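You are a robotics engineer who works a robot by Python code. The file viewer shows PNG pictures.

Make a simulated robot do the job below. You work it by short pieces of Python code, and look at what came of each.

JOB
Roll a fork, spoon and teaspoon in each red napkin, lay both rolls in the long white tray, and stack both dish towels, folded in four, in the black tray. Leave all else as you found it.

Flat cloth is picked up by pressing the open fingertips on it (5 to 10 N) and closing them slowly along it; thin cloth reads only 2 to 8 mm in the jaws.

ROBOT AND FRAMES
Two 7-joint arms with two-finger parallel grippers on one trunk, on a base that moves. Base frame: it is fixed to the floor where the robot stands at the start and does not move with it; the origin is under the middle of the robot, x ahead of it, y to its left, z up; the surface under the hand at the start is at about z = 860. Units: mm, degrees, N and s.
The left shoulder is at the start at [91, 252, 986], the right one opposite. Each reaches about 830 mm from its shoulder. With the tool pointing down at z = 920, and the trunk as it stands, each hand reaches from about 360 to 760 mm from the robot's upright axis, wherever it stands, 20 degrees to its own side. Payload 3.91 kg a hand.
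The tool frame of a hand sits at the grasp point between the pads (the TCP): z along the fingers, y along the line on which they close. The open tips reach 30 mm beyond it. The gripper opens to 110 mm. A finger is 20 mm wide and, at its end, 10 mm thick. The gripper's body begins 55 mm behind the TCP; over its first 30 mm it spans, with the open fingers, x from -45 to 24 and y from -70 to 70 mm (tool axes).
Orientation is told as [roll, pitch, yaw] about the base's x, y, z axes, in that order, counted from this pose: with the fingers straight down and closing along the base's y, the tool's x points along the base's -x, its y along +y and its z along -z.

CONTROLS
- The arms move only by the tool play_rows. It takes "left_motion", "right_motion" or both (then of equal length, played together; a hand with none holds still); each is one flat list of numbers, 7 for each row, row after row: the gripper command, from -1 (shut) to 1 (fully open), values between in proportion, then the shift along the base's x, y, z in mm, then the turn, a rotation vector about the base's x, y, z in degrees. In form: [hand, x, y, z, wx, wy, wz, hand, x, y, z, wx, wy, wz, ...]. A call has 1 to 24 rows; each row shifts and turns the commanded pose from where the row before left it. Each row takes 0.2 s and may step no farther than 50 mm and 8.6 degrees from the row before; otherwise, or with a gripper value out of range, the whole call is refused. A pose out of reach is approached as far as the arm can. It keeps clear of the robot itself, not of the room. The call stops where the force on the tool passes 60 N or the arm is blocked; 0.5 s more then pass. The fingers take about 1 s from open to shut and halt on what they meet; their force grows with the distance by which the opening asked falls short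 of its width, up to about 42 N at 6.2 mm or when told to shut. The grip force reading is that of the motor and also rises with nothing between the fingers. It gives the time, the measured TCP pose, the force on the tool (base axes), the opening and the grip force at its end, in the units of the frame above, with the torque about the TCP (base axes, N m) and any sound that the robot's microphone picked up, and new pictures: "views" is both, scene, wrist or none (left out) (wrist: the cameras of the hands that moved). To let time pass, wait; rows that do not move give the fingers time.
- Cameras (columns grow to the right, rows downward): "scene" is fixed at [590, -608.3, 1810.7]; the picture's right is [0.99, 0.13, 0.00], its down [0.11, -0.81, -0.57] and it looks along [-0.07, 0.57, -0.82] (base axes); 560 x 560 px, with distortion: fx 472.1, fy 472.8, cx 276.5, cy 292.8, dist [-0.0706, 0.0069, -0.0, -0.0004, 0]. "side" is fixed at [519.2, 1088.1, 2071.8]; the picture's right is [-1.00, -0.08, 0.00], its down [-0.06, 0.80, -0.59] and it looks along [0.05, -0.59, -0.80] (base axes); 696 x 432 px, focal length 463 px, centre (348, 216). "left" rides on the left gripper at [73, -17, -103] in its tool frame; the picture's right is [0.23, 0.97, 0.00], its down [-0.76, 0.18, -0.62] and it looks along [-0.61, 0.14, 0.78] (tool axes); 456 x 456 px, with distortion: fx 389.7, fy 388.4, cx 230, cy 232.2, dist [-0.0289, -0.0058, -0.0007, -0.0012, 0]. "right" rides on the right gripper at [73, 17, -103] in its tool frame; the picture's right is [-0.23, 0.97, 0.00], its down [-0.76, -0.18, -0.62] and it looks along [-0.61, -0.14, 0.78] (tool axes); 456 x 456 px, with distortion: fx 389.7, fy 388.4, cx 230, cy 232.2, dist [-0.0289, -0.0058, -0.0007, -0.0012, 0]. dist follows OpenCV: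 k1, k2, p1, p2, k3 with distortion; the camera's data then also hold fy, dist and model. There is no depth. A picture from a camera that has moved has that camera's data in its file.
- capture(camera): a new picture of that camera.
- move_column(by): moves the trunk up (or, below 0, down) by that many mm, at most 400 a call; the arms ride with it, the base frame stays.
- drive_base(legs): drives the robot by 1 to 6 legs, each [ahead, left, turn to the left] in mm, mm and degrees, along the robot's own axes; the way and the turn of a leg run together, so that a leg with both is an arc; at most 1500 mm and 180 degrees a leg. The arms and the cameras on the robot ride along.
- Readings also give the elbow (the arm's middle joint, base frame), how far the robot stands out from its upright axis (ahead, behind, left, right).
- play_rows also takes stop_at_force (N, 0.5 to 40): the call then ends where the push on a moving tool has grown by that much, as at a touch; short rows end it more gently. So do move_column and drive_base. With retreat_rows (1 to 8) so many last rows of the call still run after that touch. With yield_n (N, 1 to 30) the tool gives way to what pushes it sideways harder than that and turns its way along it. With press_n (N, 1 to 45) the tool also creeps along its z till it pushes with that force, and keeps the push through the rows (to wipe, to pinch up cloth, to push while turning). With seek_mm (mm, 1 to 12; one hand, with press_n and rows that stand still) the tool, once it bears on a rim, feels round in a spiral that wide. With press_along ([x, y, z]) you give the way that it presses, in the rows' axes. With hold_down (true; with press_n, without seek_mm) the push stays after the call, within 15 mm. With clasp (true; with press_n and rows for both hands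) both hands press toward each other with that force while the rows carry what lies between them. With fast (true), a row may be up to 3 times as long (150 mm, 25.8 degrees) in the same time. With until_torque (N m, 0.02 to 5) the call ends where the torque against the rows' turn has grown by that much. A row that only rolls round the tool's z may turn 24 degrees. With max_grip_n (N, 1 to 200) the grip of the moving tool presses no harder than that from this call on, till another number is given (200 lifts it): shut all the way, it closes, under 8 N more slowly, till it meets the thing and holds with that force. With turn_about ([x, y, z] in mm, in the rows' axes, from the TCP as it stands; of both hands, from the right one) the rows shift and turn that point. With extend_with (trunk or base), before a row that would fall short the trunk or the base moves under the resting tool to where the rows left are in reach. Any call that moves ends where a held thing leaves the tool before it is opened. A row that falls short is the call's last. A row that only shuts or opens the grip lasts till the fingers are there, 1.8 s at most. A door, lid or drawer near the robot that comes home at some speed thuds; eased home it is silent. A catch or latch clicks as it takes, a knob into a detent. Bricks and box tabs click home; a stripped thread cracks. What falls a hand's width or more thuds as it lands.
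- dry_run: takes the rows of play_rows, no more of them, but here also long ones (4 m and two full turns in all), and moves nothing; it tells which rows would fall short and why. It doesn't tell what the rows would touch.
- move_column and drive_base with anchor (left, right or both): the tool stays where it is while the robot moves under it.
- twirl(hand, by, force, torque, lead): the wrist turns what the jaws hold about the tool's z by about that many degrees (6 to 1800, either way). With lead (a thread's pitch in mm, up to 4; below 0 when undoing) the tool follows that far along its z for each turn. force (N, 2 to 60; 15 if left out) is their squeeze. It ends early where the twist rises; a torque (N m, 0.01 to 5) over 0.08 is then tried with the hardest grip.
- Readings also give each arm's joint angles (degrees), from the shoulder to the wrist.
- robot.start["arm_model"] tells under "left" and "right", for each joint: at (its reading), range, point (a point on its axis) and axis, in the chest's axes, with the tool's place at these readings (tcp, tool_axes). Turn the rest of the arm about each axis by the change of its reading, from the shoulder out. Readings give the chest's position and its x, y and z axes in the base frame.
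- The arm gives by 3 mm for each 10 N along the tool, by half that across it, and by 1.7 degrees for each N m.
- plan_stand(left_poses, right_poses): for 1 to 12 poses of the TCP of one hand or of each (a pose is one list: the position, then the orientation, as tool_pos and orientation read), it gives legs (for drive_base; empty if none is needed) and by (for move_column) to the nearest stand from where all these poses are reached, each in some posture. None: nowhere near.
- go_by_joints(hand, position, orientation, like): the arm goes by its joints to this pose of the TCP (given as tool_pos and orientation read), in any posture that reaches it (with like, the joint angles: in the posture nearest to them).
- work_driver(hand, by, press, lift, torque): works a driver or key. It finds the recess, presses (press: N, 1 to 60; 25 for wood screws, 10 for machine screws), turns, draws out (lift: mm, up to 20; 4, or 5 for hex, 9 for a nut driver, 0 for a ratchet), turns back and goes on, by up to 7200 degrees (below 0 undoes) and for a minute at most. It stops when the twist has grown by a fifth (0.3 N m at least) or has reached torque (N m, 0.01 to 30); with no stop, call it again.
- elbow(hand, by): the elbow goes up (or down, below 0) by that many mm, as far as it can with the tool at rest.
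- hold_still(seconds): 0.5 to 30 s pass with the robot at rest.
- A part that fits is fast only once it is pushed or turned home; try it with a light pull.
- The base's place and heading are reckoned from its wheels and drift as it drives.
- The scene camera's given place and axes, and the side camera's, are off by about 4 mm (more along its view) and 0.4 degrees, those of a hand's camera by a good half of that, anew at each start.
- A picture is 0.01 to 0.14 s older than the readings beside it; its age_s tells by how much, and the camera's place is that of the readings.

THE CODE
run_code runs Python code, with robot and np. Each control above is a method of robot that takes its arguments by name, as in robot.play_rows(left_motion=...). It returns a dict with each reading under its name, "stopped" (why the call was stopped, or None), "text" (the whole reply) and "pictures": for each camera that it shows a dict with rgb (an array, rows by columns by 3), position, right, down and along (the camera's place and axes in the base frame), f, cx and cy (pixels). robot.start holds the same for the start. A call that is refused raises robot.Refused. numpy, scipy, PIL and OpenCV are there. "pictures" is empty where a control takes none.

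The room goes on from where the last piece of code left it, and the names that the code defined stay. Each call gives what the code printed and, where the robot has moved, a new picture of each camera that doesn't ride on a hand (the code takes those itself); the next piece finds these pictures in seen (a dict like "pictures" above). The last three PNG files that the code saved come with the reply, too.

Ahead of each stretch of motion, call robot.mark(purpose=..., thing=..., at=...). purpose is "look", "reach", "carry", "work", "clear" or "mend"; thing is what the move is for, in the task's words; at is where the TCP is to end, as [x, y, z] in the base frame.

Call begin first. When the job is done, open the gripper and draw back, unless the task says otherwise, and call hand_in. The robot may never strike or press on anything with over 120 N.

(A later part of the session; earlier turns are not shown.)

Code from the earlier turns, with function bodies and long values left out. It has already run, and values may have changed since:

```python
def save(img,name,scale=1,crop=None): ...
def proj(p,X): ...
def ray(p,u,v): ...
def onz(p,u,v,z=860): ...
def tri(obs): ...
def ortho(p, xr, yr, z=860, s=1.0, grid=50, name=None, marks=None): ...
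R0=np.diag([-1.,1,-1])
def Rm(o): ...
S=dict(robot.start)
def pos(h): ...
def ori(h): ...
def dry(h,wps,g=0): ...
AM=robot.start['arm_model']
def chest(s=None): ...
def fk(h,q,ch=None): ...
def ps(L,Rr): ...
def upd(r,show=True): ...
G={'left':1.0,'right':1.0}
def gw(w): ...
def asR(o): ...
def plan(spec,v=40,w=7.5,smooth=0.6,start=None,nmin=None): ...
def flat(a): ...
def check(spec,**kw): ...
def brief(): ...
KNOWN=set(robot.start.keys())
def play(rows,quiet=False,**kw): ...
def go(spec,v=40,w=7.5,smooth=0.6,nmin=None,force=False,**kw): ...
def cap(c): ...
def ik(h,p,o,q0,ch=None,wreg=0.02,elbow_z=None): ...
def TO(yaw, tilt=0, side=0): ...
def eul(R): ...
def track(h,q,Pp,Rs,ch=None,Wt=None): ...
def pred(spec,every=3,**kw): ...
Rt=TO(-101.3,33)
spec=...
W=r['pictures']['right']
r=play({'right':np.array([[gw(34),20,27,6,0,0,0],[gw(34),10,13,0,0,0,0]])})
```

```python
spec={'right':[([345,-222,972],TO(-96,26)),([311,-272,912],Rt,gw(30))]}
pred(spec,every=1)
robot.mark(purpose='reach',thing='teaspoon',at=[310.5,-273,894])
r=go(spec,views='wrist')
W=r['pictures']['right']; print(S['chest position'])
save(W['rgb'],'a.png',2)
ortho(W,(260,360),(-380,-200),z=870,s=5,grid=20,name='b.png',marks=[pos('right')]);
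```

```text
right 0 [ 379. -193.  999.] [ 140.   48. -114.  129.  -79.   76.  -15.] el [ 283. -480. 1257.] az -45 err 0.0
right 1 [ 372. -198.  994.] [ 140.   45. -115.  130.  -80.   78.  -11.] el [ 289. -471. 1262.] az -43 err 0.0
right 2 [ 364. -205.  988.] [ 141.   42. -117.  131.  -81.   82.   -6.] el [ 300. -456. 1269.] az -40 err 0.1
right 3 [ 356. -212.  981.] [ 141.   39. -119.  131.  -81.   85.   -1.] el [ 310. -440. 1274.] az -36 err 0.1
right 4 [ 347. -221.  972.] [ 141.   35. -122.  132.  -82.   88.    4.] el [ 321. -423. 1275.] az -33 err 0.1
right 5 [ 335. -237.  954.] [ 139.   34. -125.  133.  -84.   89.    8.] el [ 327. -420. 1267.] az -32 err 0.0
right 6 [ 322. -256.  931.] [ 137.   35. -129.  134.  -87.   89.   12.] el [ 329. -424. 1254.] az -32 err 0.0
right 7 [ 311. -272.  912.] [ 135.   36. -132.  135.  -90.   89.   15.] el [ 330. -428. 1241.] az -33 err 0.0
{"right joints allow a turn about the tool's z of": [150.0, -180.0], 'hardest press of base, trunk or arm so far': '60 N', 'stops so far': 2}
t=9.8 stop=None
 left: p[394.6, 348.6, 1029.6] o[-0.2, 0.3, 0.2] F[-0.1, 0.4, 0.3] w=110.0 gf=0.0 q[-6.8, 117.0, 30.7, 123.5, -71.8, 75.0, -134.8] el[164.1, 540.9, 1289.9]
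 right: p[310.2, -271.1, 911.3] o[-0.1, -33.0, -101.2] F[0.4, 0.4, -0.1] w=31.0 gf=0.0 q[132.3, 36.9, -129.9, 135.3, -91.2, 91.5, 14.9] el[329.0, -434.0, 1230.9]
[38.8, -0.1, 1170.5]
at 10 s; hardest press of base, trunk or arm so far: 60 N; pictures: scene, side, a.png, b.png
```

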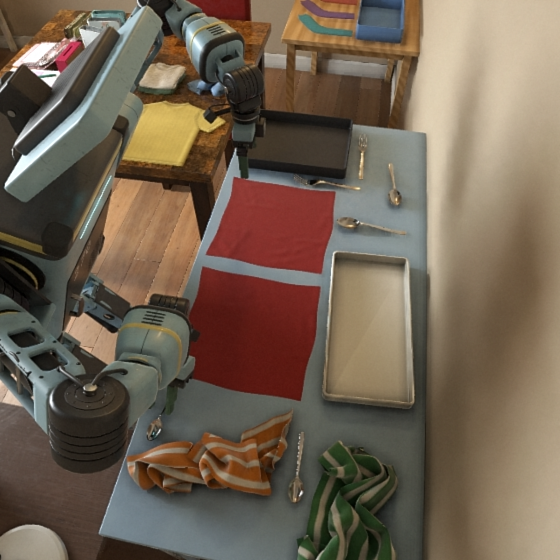

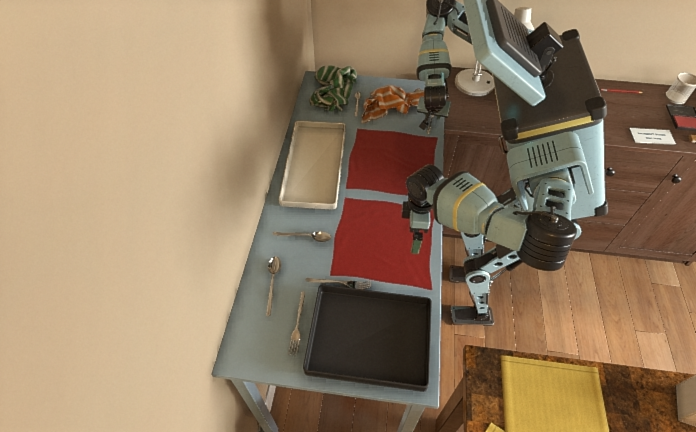

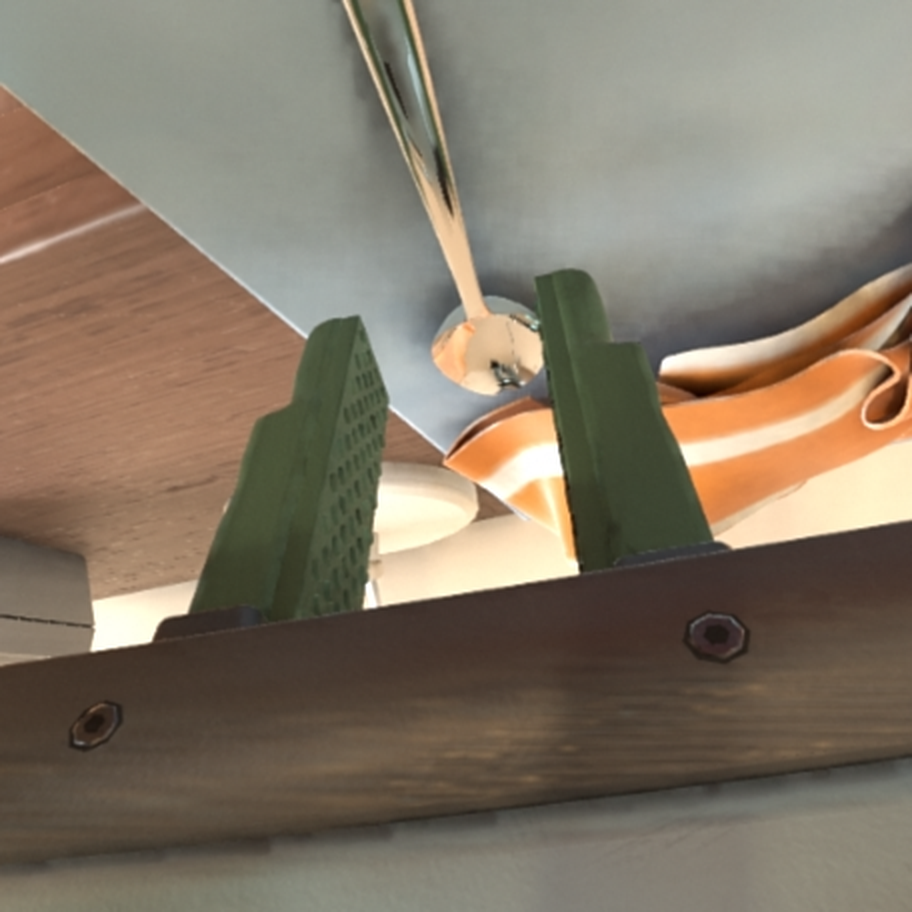

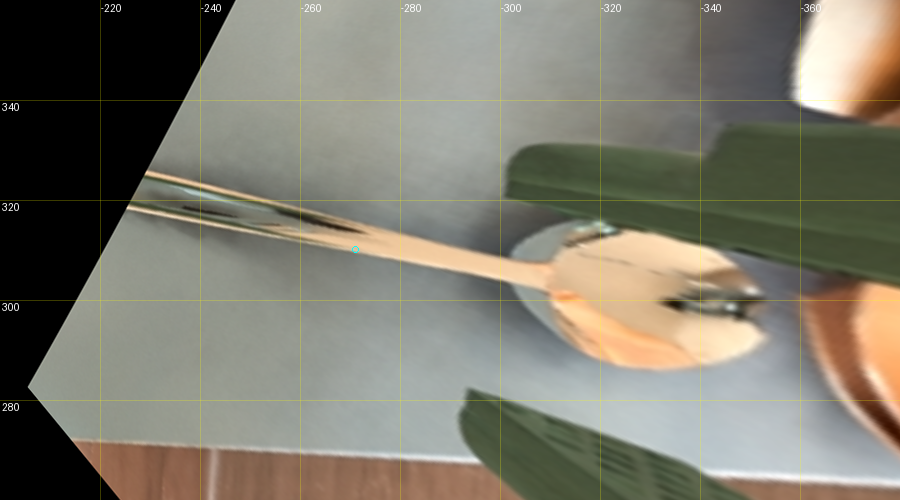

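```python
def rows1(h,lst): return {h:np.array([list(x)+[0]*(7-len(x)) for x in lst],float)}
g=G['right']
r=play(rows1('right',[[g,2.5,-1,-10],[g,0,0,-5],[g,0,0,-5],[g,0,0,-5],[g,0,0,1.8]]),stop_at_force=3,retreat_rows=1)
```

```text
{"right joints allow a turn about the tool's z of": [160.0, -180.0], 'hardest press of base, trunk or arm so far': '60 N', 'stops so far': 2, 'stopped in row 5 (right hand)': "the force on the tool changed by as much as was asked; the commanded pose now lies on the row's line, as far along as the tool got"}
t=11.5 stop=stopped in row 5 (right hand): the force on the tool changed by as much as was asked; the commanded pose now lies on the row's line, as far along as the tool got
 left: p[394.5, 348.7, 1029.3] o[-0.2, 0.3, 0.2] F[-0.1, 0.1, 0.3] w=110.0 gf=0.0 q[-6.8, 117.0, 30.7, 123.5, -71.8, 75.0, -134.8] el[165.0, 540.9, 1290.0]
 right: p[313.3, -272.5, 890.8] o[-0.1, -33.0, -101.1] F[0.5, 0.3, -0.1] w=31.2 gf=0.6 q[127.8, 37.3, -129.4, 133.4, -94.8, 92.0, 14.9] el[333.0, -435.0, 1209.0]
at 12 s; hardest press of base, trunk or arm so far: 60 N; pictures: scene, side
```

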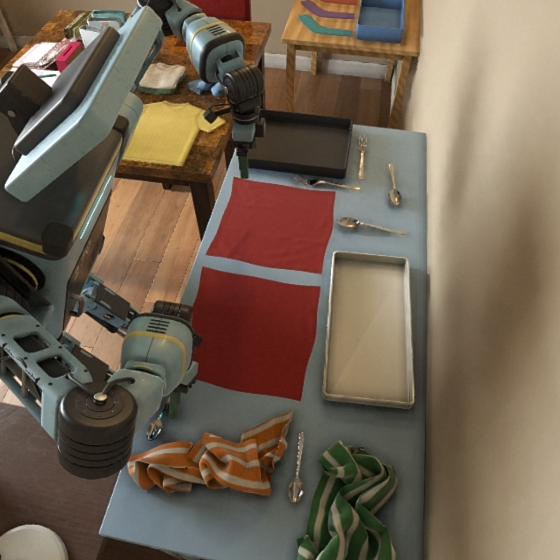

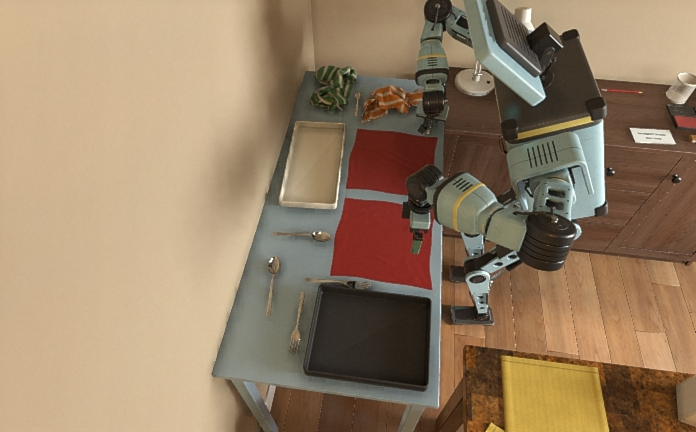

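```python
def grip(hs,g,n=1,**kw):
    if isinstance(hs,str): hs=[hs]
    return play({h:np.array([[g,0,0,0,0,0,0]]*n,float) for h in hs},**kw)
KNOWN|={"right joints allow a turn about the tool's z of","left joints allow a turn about the tool's z of",'hardest press of base, trunk or arm so far','stops so far'}
r=grip('right',-1,views='wrist'); W1=r['pictures']['right']
if 2<S['right_gripper_width']<14:
    robot.mark(purpose='carry',thing='teaspoon',at=[500,-95,893])
    r=go({'right':[([320,-262,935],None),([470,-120,940],TO(-93.4,33)),([500,-95,908],None)]},views='wrist')
    W=r['pictures']['right']
    save(np.hstack([W1['rgb'],W['rgb']]),'a.png',1.5)
```

```text
{'left_mean force': [0.15, 0.07, 0.15], 'right_mean force': [0.37, 0.54, -0.13]}
t=12.1 stop=None
 left: p[394.7, 348.7, 1029.3] o[-0.2, 0.3, 0.2] F[0.1, 0.0, 0.1] w=110.0 gf=0.0 q[-6.8, 117.0, 30.7, 123.5, -71.8, 75.0, -134.7] el[165.0, 540.9, 1290.0]
 right: p[313.3, -272.5, 890.8] o[-0.1, -33.0, -101.2] F[0.4, 0.5, -0.3] w=4.8 gf=42.5 q[127.8, 37.3, -129.4, 133.4, -94.8, 92.0, 15.0] el[333.0, -435.0, 1209.0]
t=14.3 stop=None
 left: p[394.7, 348.8, 1029.3] o[-0.2, 0.3, 0.2] F[-0.1, 0.3, 0.0] w=110.0 gf=0.0 q[-6.7, 117.0, 30.8, 123.5, -71.8, 75.1, -134.7] el[165.0, 540.9, 1290.0]
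 right: p[499.6, -93.7, 908.1] o[-0.1, -33.0, -93.4] F[0.1, 0.5, -0.4] w=4.8 gf=42.0 q[121.6, 4.0, -117.4, 80.4, -85.2, 97.2, -13.5] el[390.0, -248.9, 1191.1]
at 14 s; hardest press of base, trunk or arm so far: 60 N; pictures: scene, side, a.png
```

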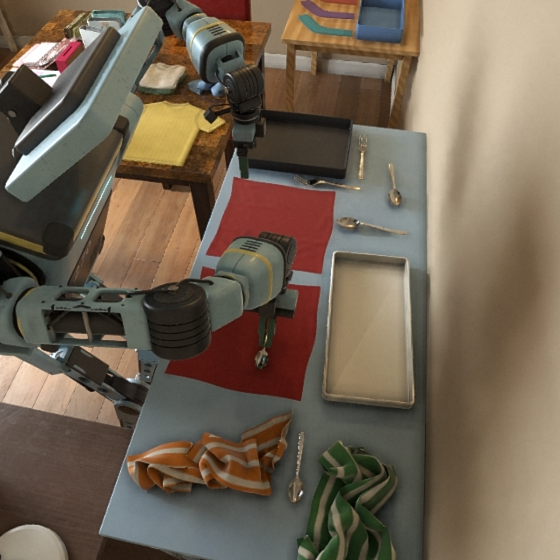

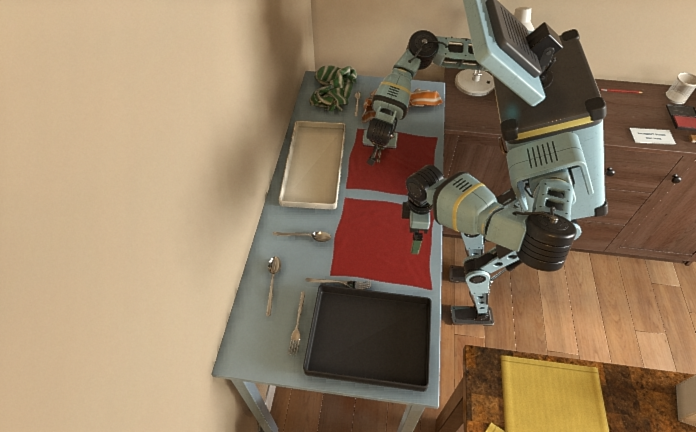

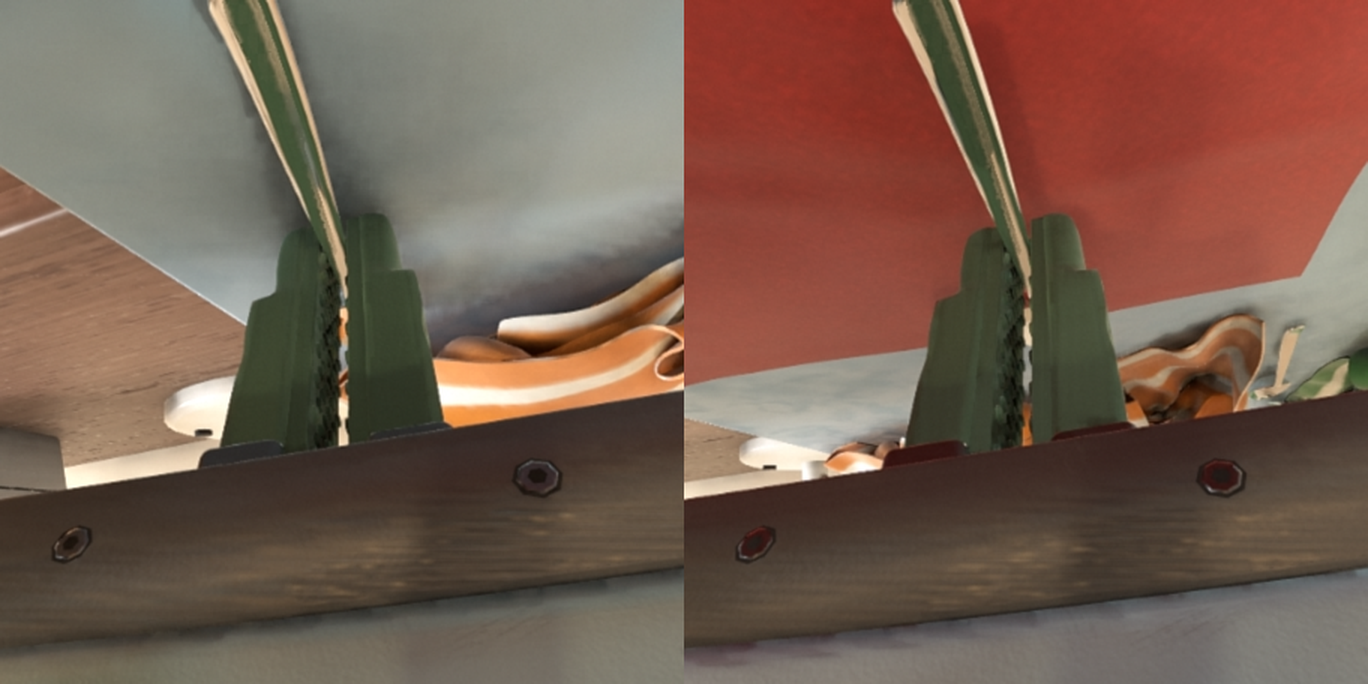

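```python
def pred2(spec,**kw):
    o,ps_=plan(spec,**kw); res={}
    for h in spec:
        tr=track(h,S[h+'_joint angles'],*ps_[h]); sh=fk(h,S[h+'_joint angles'])[2][1]
        az=[np.degrees(np.arctan2((t[1]-sh)[1],(t[1]-sh)[0])) for t in tr]
        Q=np.array([t[0] for t in tr]); rg=np.array(AM[h]['range']); mg=np.minimum(Q-rg[:,0],rg[:,1]-Q).min(0)
        lamp=min(np.linalg.norm((sh+s*(t[1]-sh))[:2]-np.array([60,-420])) for t in tr for s in np.linspace(0,1,12))
        print(h,'az',round(min(az)),round(max(az)),'lamp',round(lamp),'minelz',round(min(t[1][2] for t in tr)),'margins',mg.round(0),'end',tr[-1][0].round(0),tr[-1][1].round(0),'maxerr',round(max(t[2] for t in tr),1))
g=G['right']
r=play(rows1('right',[[g,0.4,-1,-8],[g,0,0,-5.5],[gw(22),0,0,0]]))
robot.mark(purpose='reach',thing='teaspoon',at=[600,-358,892])
spec={'right':[([502,-92,960],None,gw(24)),([575,-300,990],TO(-91,15)),([599,-352,935],TO(-90,12),gw(26))]}
pred2(spec)
```

```text
t=15.2 stop=None
 left: p[394.6, 348.8, 1029.2] o[-0.2, 0.3, 0.2] F[0.1, 0.1, 0.1] w=110.0 gf=0.0 q[-6.8, 117.0, 30.7, 123.5, -71.8, 75.1, -134.8] el[164.0, 542.1, 1290.0]
 right: p[500.2, -95.7, 894.2] o[0.0, -33.0, -93.5] F[-0.1, 1.0, -0.1] w=21.8 gf=0.1 q[120.2, 3.9, -118.1, 79.7, -86.3, 96.2, -13.4] el[390.9, -248.1, 1182.0]
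right az -35 1 lamp 136 minelz 1182 margins [ 40.  27.  29.  56.  76.  14. 116.] end [ 124.   40. -114.   74.  -88.   81.  -56.] [ 329. -443. 1195.] maxerr 0.3
at 15 s; hardest press of base, trunk or arm so far: 60 N; pictures: scene, side
```

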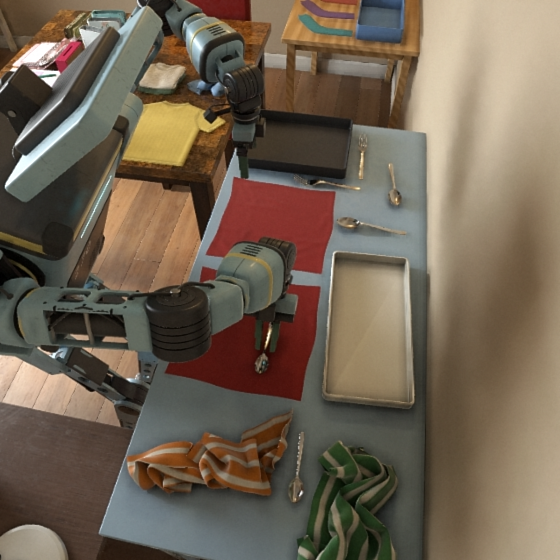

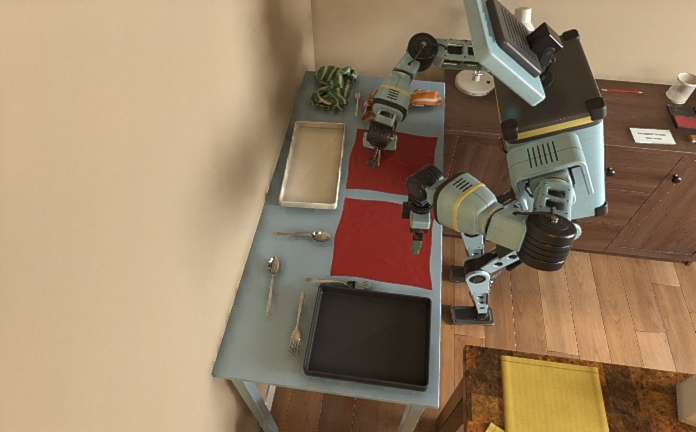

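```python
spec={'right':[([502,-92,960],None,gw(24)),([575,-300,990],TO(-91,22)),([599,-350,940],TO(-90,20),gw(26))]}
pred2(spec)
r=go(spec,views='wrist')
W=r['pictures']['right']
save(W['rgb'],'a.png',2)
ortho(W,(530,670),(-450,-260),z=870,s=5,grid=20,name='b.png',marks=[pos('right')]);
```

```text
right az -32 1 lamp 141 minelz 1182 margins [ 39.  27.  29.  57.  72.  14. 120.] end [ 126.   36. -118.   75.  -92.   84.  -52.] [ 339. -427. 1204.] maxerr 0.2
t=17.7 stop=None
 left: p[394.7, 348.7, 1029.3] o[-0.2, 0.3, 0.2] F[0.2, 0.0, 0.0] w=110.0 gf=0.2 q[-6.4, 116.9, 30.8, 123.5, -71.7, 75.3, -134.8] el[164.0, 542.0, 1289.0]
 right: p[599.3, -350.0, 940.2] o[0.0, -20.0, -90.1] F[0.2, 0.5, 0.1] w=24.8 gf=0.0 q[126.3, 36.0, -118.6, 75.1, -91.1, 84.0, -52.3] el[339.0, -427.0, 1204.9]
at 18 s; hardest press of base, trunk or arm so far: 60 N; pictures: scene, side, a.png, b.png
```

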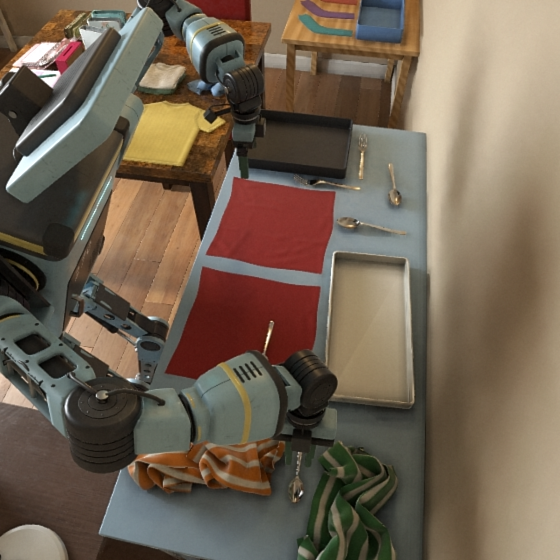

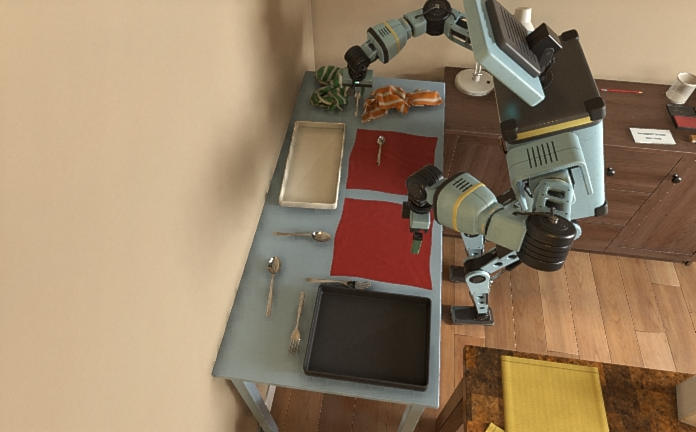

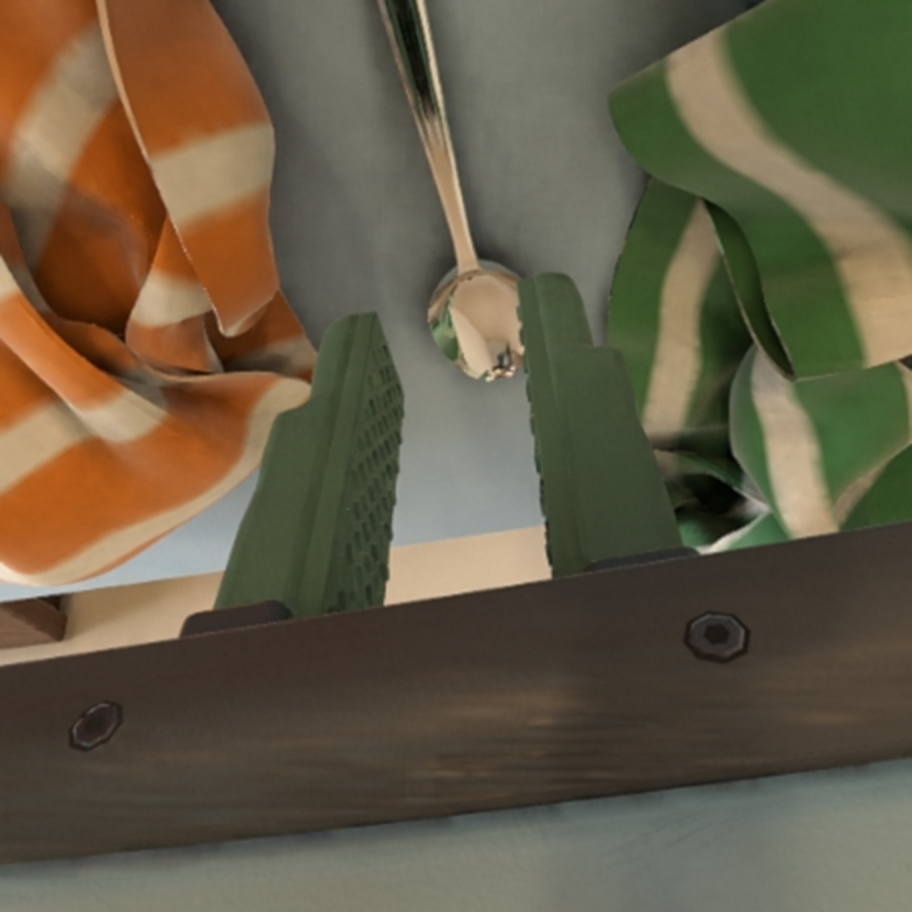

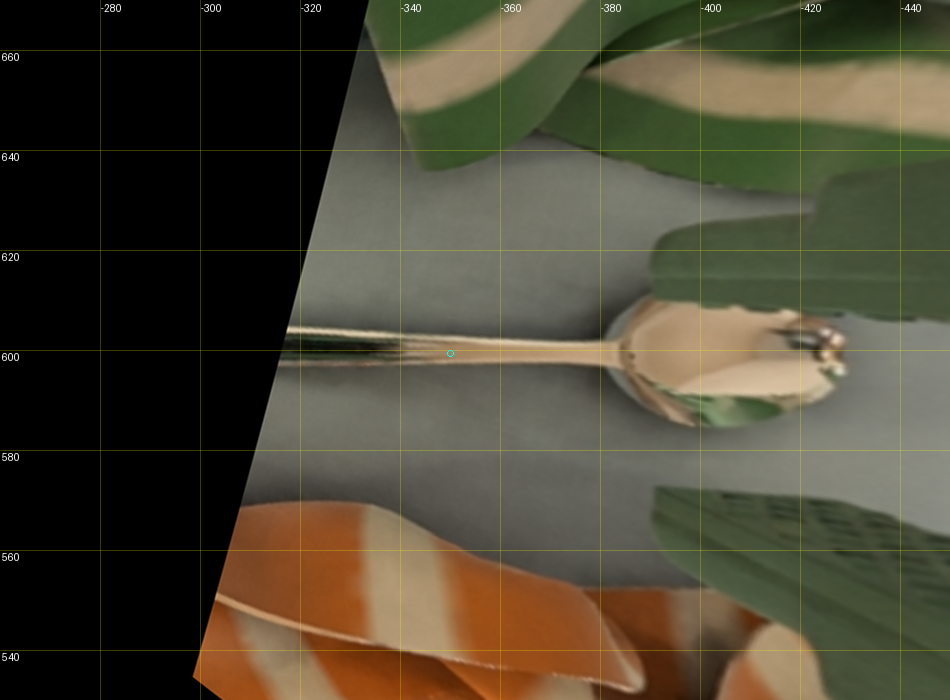

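```python
r=go({'right':[([600,-352,905],None),([600,-352,892.8],None)]},v=[25,8],smooth=0,quiet=True)
r=grip('right',-1)
if 2<S['right_gripper_width']<14:
    robot.mark(purpose='carry',thing='teaspoon',at=[575,-320,1010])
    r=go({'right':[([598,-348,960],None),([575,-320,1010],None)]})
# left hand posture for the spoon
Rs2=TO(180,-22)
print((Rs2.as_matrix()@R0).round(2))
for ez in (1120,1170):
    print(ik('left',np.array([700,291,965]),Rs2,[110,30,-100,60,-100,60,20],elbow_z=ez))
    print(ik('left',np.array([712,291,894]),Rs2,[110,30,-100,60,-100,60,20],elbow_z=ez))
sc,sd=seen['scene'],seen['side']
def tri_o(a,b,z=866):
    u=proj(sc,[a[0],a[1],z]); v=proj(sd,[b[0],b[1],z]); X,e=tri([(sc,*u),(sd,*v)]); return X.round(1),np.round(e,1)
print('spoon2 end',tri_o((824,288),(823,283)),'neck',tri_o((699,307),(699,279)),'tip',tri_o((636,308),(638,285)))
print('fork1 end',tri_o((696,446),(697,439)),'neck',tri_o((585,461),(585,440)),'tip',tri_o((500,468),(506,441)))
print('napkin',tri_o((624,423),(626,420)))
```

```text
{'left_mean force': [0.04, -0.03, 0.08], 'right_mean force': [0.34, 0.51, 0.26]}
t=19.5 stop=None
 left: p[394.7, 348.7, 1029.2] o[-0.2, 0.3, 0.2] F[0.1, 0.0, -0.1] w=110.0 gf=0.1 q[-6.5, 117.0, 30.8, 123.5, -71.7, 75.3, -134.8] el[164.0, 542.0, 1289.0]
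 right: p[599.9, -352.1, 893.0] o[0.1, -20.1, -90.1] F[0.4, 0.3, 0.5] w=4.8 gf=42.1 q[121.3, 35.1, -119.2, 72.9, -93.3, 79.8, -51.4] el[345.0, -421.7, 1180.0]
t=20.7 stop=None
 left: p[394.3, 349.0, 1029.2] o[-0.2, 0.3, 0.2] F[0.2, 0.1, 0.0] w=110.0 gf=0.0 q[-6.8, 117.1, 30.7, 123.5, -71.8, 75.1, -134.8] el[165.0, 541.0, 1290.1]
 right: p[574.3, -319.5, 1009.7] o[0.1, -20.2, -90.1] F[0.3, 0.4, -0.8] w=4.8 gf=42.1 q[133.5, 37.1, -116.1, 83.5, -88.0, 91.6, -47.5] el[328.0, -431.0, 1242.0]
[[ 0.93 -0.    0.37]
 [-0.   -1.   -0.  ]
 [ 0.37 -0.   -0.93]]
(array([ 105.,   34.,  -75.,   64., -112.,   76.,   30.]), 0.0, array([ 346.,  414., 1121.]))
(array([ 107.,   31.,  -93.,   57., -103.,   61.,   30.]), 0.0, array([ 355.,  397., 1120.]))
(array([117.,  34., -99.,  64., -97.,  65.,  33.]), 0.0, array([ 348.,  416., 1170.]))
(array([ 118.,   28., -120.,   57.,  -82.,   50.,   30.]), 0.0, array([ 364.,  385., 1169.]))
spoon2 end (array([822.8, 284.9, 868.9]), array([0.5, 0.5])) neck (array([696.8, 290.3, 882.9]), array([0.3, 0.3])) tip (array([636. , 294.3, 880. ]), array([0.7, 0.7]))
fork1 end (array([696. , 441.2, 870.1]), array([0.5, 0.5])) neck (array([584.7, 446.7, 878.4]), array([0.4, 0.4])) tip (array([503.9, 449.4, 882.1]), array([2.3, 2.3]))
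napkin (array([624.9, 421. , 867.7]), array([1., 1.]))
at 21 s; hardest press of base, trunk or arm so far: 60 N; pictures: scene, side
```

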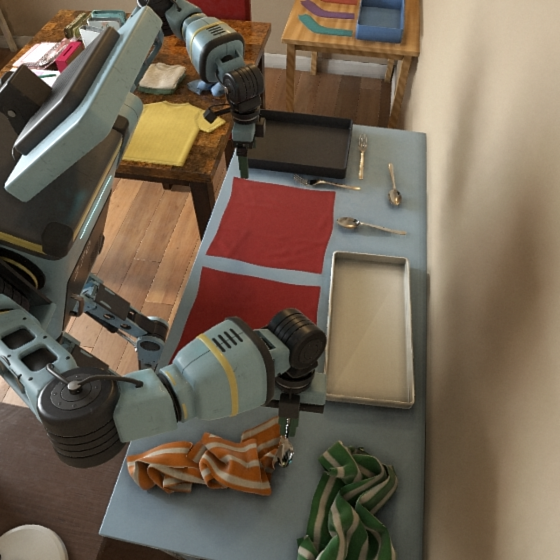

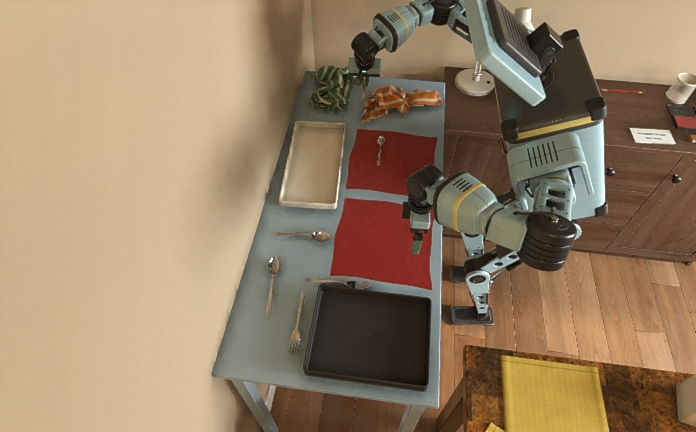

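```python
Rs2=TO(177.1,-22)
qT=ik('left',np.array([703,289.5,965]),Rs2,[110,30,-100,60,-100,60,20],elbow_z=1170)[0]; print(qT)
q0=np.array(S['left_joint angles'])
for s in np.linspace(0,1,9):
    a,T,pts,_=fk('left',q0+s*(qT-q0)); print(a.round(0),T[:,2].round(2),pts[3].round(0))
```

```text
[117.  34. -99.  63. -95.  64.  29.]
[ 394.  349. 1029.] [-0.01 -0.   -1.  ] [ 164.  541. 1290.]
[ 413.  428. 1027.] [ 0.11 -0.09 -0.99] [ 113.  569. 1253.]
[425. 481. 997.] [ 0.19 -0.19 -0.96] [  87.  583. 1198.]
[446. 495. 950.] [ 0.24 -0.28 -0.93] [  93.  583. 1138.]
[485. 470. 903.] [ 0.26 -0.36 -0.9 ] [ 129.  570. 1089.]
[536. 418. 875.] [ 0.24 -0.4  -0.89] [ 187.  544. 1065.]
[592. 359. 873.] [ 0.23 -0.36 -0.9 ] [ 252.  508. 1071.]
[649. 312. 902.] [ 0.27 -0.23 -0.94] [ 310.  464. 1108.]
[706. 289. 969.] [ 0.39 -0.02 -0.92] [ 349.  414. 1171.]
at 21 s; hardest press of base, trunk or arm so far: 60 N; pictures: none, as the robot has not moved
```

```python
tp=np.array([675,291,1040.])
qT=ik('left',tp,Rs2,[110,30,-100,60,-100,60,20],elbow_z=1220)[0]; print(qT)
for s in np.linspace(0,1,9):
    a,T,pts,_=fk('left',q0+s*(qT-q0)); print(a.round(0),pts[3].round(0))
robot.mark(purpose='reach',thing='spoon',at=[709,289.5,895])
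r=upd(robot.go_by_joints(hand='left',position=[float(x) for x in tp],orientation=eul(Rs2),like=[float(x) for x in qT]),False); brief()
if not r['stopped']:
    r=go({'left':[([707,289.5,935],Rs2,gw(30))]},v=30,views='wrist')
    W=r['pictures']['left']
    save(W['rgb'],'a.png',2)
    ortho(W,(620,840),(230,350),z=875,s=4,grid=20,name='b.png',marks=[pos('left')]);
```

```text
[ 128.   38. -104.   73.  -90.   69.   32.]
[ 394.  349. 1029.] [ 164.  541. 1290.]
[ 408.  423. 1031.] [ 111.  568. 1257.]
[ 417.  467. 1009.] [  85.  582. 1204.]
[440. 474. 972.] [  92.  584. 1148.]
[479. 446. 939.] [ 129.  573. 1104.]
[529. 394. 925.] [ 187.  551. 1087.]
[580. 339. 936.] [ 250.  519. 1103.]
[629. 298. 972.] [ 302.  479. 1150.]
[ 675.  285. 1041.] [ 331.  434. 1221.]
t=26.5 stop=None
 left: p[674.9, 291.0, 1040.0] o[0.0, 22.0, 177.2] F[0.4, 0.3, 0.7] w=110.0 gf=0.1 q[127.8, 38.5, -104.1, 72.8, -89.8, 69.0, 32.4] el[329.9, 436.0, 1221.1]
 right: p[575.0, -319.7, 1009.5] o[0.0, -20.1, -90.1] F[0.2, 0.4, -0.4] w=4.8 gf=41.7 q[133.4, 37.0, -116.2, 83.3, -87.9, 91.5, -47.6] el[328.1, -430.9, 1242.9]
t=28.0 stop=None
 left: p[707.6, 288.7, 934.7] o[-0.1, 21.7, 177.1] F[0.3, 0.2, 0.8] w=29.8 gf=0.2 q[116.0, 32.1, -104.4, 60.3, -92.1, 59.6, 28.0] el[354.8, 404.0, 1165.0]
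 right: p[575.0, -319.8, 1009.8] o[0.0, -20.1, -90.1] F[0.2, 0.5, -0.3] w=4.8 gf=41.7 q[133.4, 37.0, -116.1, 83.3, -87.9, 91.6, -47.6] el[328.1, -430.9, 1242.9]
at 28 s; hardest press of base, trunk or arm so far: 60 N; pictures: scene, side, a.png, b.png
```

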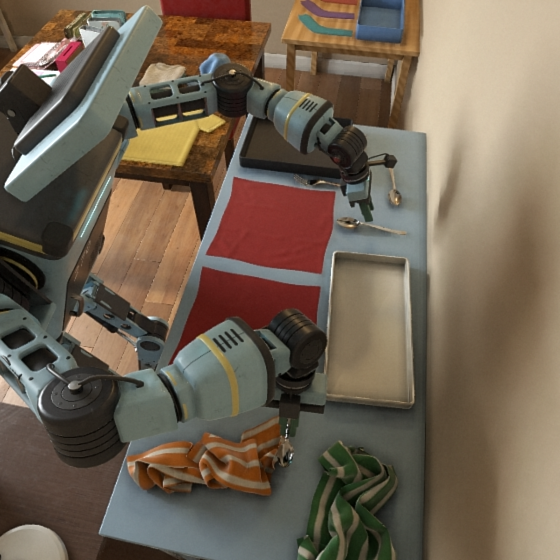

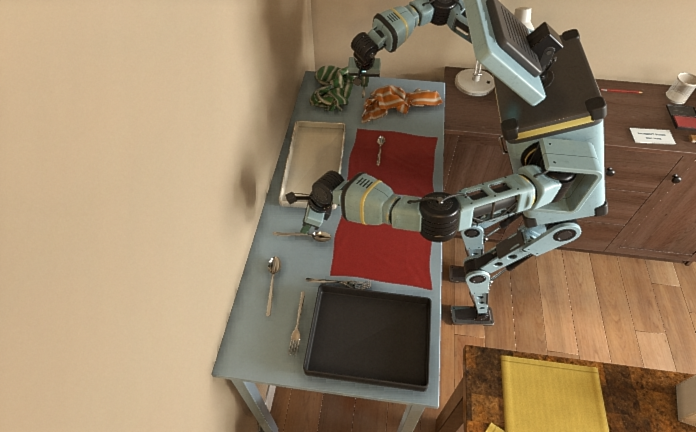

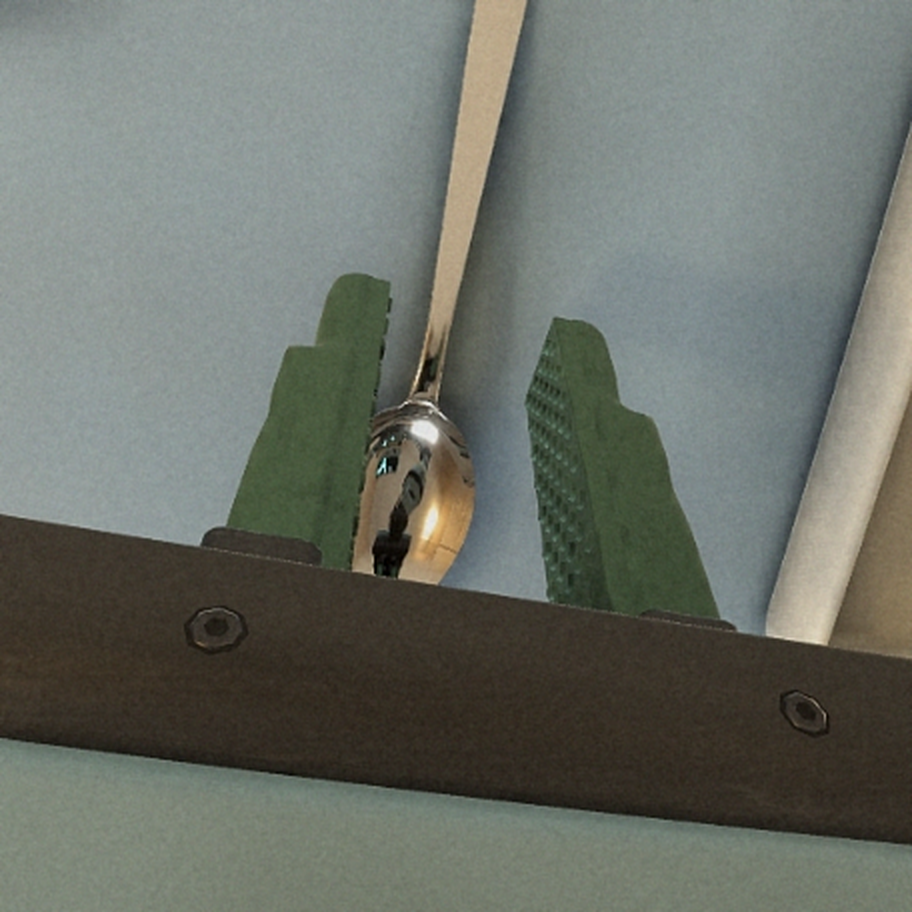

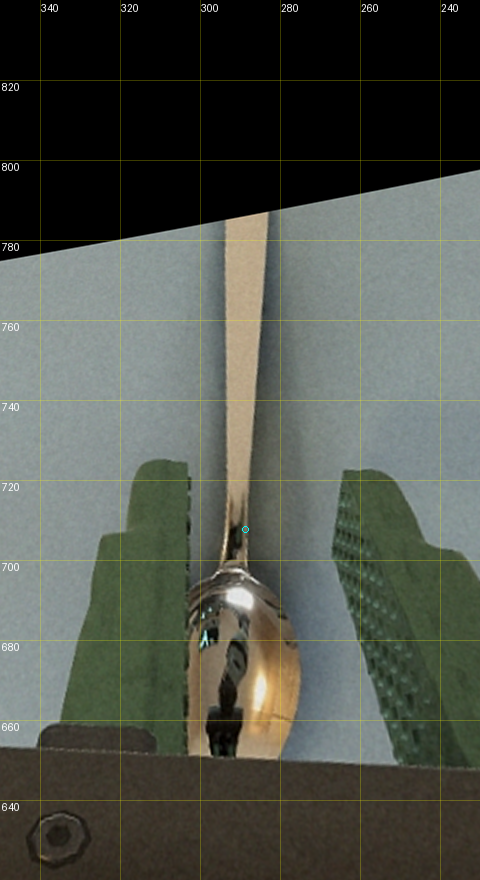

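```python
r=go({'left':[([712,290,905],None),([712,290,895],None)]},v=[25,10],smooth=0,quiet=True)
r=grip('left',-1)
Rp=TO(86.6,-22+3)
if 2<S['left_gripper_width']<14:
    robot.mark(purpose='carry',thing='spoon',at=[502,-40,900])
    spec={'left':[([700,285,945],None),([560,60,960],TO(100,-20)),([503,-38,930],Rp)]}
    pred2(spec)
    r=go(spec,views='wrist')
    W=r['pictures']['left']
    save(W['rgb'],'a.png',2)
    ortho(W,(430,570),(-220,80),z=868,s=4,grid=20,name='b.png',marks=[pos('left')]);
```

```text
{'left_mean force': [0.34, 0.06, 1.22], 'right_mean force': [0.16, 0.36, -0.47]}
t=29.7 stop=None
 left: p[711.4, 290.6, 895.1] o[-0.1, 21.8, 177.1] F[0.5, 0.1, 1.5] w=5.0 gf=41.6 q[111.8, 30.4, -104.5, 56.4, -92.9, 56.0, 26.7] el[358.0, 394.9, 1143.1]
 right: p[574.9, -319.8, 1009.6] o[0.0, -20.1, -90.1] F[0.2, 0.4, -0.7] w=4.8 gf=42.4 q[133.4, 37.0, -116.2, 83.3, -87.9, 91.5, -47.6] el[328.1, -430.9, 1242.9]
left az 9 30 lamp 672 minelz 1143 margins [ 52.  37.  42.  54.  71.  50. 143.] end [114.  14. -99.  87. -82.  64. -23.] [ 387.  304. 1156.] maxerr 0.0
t=33.4 stop=None
 left: p[503.2, -38.0, 930.5] o[0.1, 19.3, 86.7] F[0.3, -0.3, -1.2] w=5.0 gf=41.2 q[114.3, 14.2, -99.3, 86.7, -81.7, 62.9, -23.3] el[386.9, 305.0, 1159.1]
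 right: p[575.0, -319.8, 1009.4] o[0.0, -20.1, -90.1] F[0.1, 0.3, -0.5] w=4.8 gf=42.3 q[133.3, 37.0, -116.2, 83.3, -87.9, 91.5, -47.6] el[328.1, -430.9, 1242.9]
at 33 s; hardest press of base, trunk or arm so far: 60 N; pictures: scene, side, a.png, b.png
```

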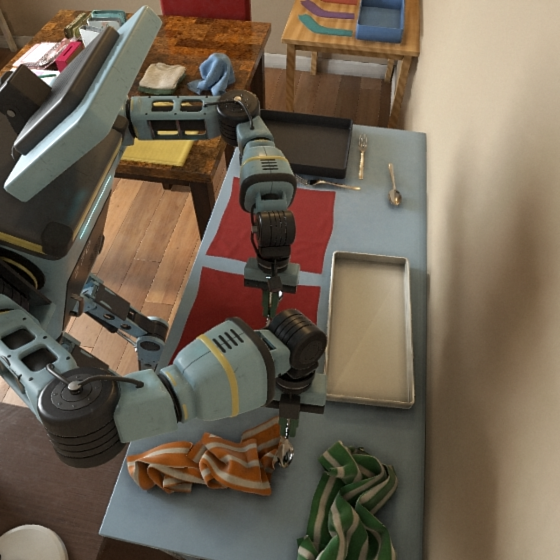

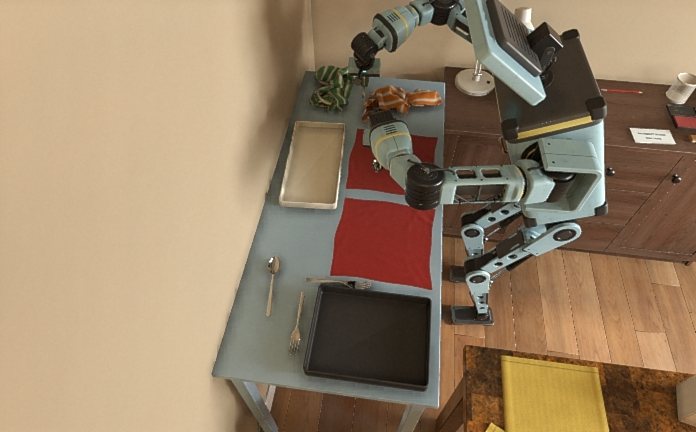

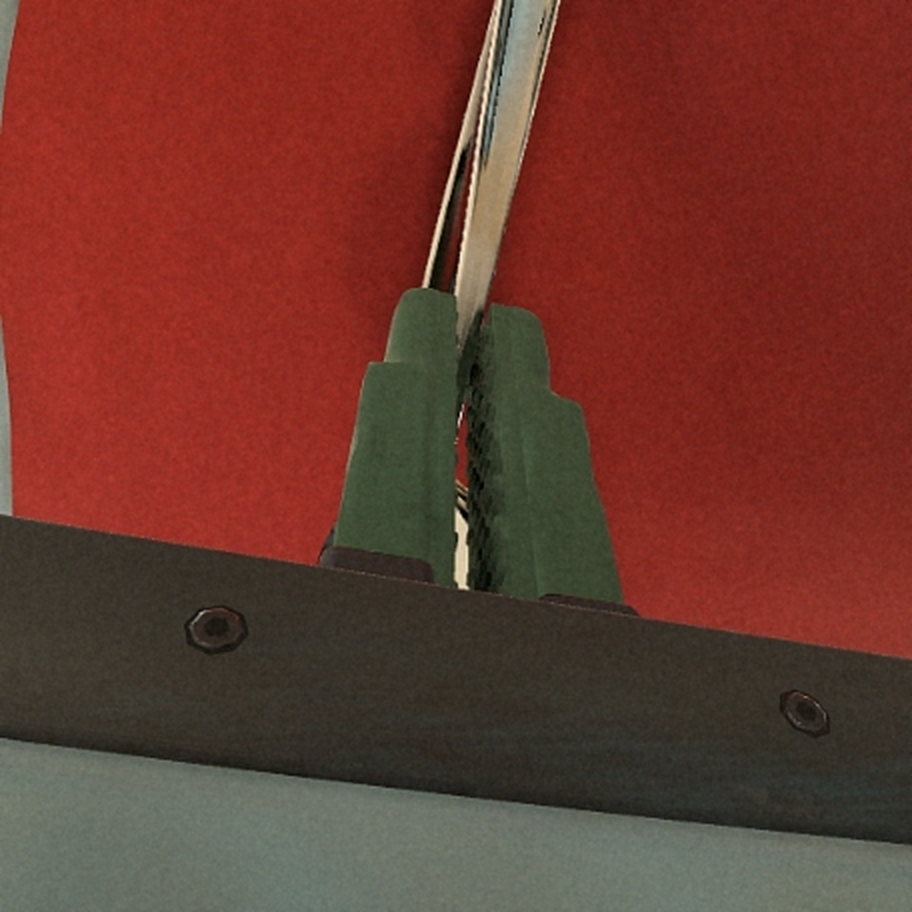

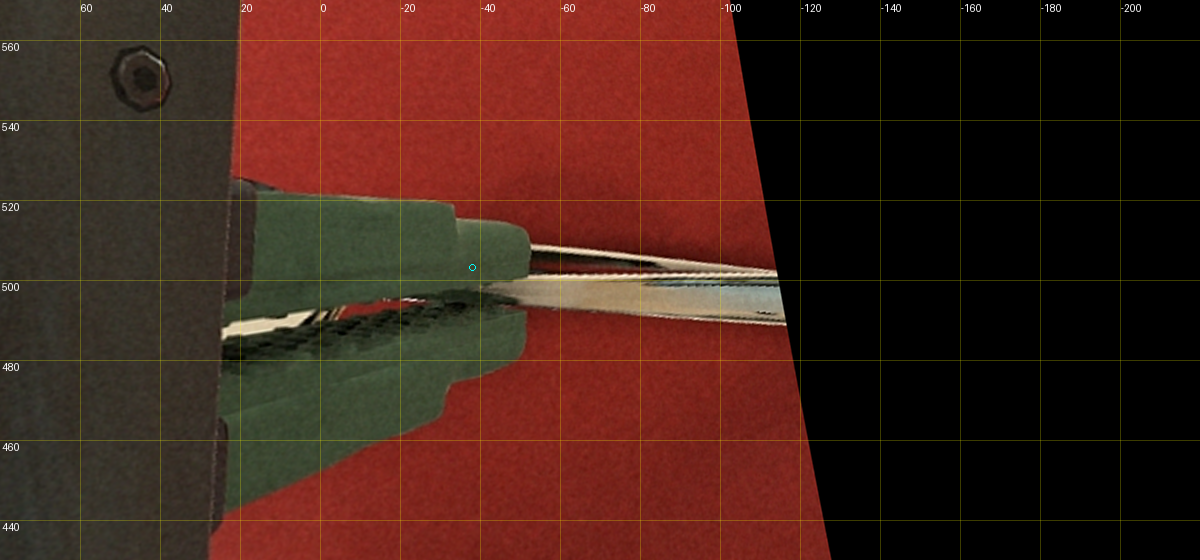

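```python
g=G['left']
r=play(rows1('left',[[g,0,0,-16],[g,0,0,-7],[g,0,0,-5]]),stop_at_force=2.5)
r=grip('left',gw(20),quiet=True)
robot.mark(purpose='reach',thing='fork',at=[598,446,893])
Rf=TO(177.6,-15)
spec={'left':[(pos('left')+[0,8,50],None),([570,330,975],TO(160,-15)),([597,446,940],Rf,gw(24))]}
pred2(spec)
r=go(spec,views='wrist')
W=r['pictures']['left']
save(W['rgb'],'a.png',2)
ortho(W,(500,700),(390,520),z=870,s=4,grid=20,name='b.png',marks=[pos('left')]);
ortho(cap('side'),(400,620),(-240,100),z=870,s=3,grid=20,name='c.png');
```

```text
t=34.9 stop=None
 left: p[502.7, -38.0, 902.3] o[0.0, 19.5, 86.6] F[-0.2, -0.3, 0.1] w=5.0 gf=41.9 q[111.6, 13.8, -100.5, 85.8, -83.8, 60.7, -23.8] el[387.1, 303.0, 1143.0]
 right: p[574.9, -319.8, 1009.6] o[0.0, -20.1, -90.1] F[0.2, 0.4, -0.5] w=4.8 gf=41.6 q[133.3, 37.0, -116.2, 83.3, -87.9, 91.5, -47.6] el[328.1, -430.9, 1242.9]
{'left_mean force': [-0.13, -0.18, -0.07], 'right_mean force': [0.21, 0.42, -0.67]}
left az 9 54 lamp 672 minelz 1143 margins [ 45.  37.  39.  43.  74.  47. 148.] end [ 121.   59. -108.   80.  -89.   65.   19.] [ 253.  522. 1178.] maxerr 0.3
t=39.2 stop=None
 left: p[597.0, 447.1, 940.6] o[0.3, 14.9, 177.5] F[0.9, 0.2, 0.6] w=23.0 gf=0.0 q[121.8, 58.8, -108.4, 79.4, -88.3, 64.8, 18.2] el[252.9, 522.1, 1179.1]
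 right: p[575.0, -319.7, 1010.3] o[0.1, -20.1, -90.1] F[0.4, 0.5, -0.4] w=4.8 gf=42.1 q[133.5, 37.1, -116.1, 83.3, -87.9, 91.6, -47.6] el[328.1, -430.9, 1242.9]
at 39 s; hardest press of base, trunk or arm so far: 60 N; pictures: scene, side, a.png, b.png, c.png
```

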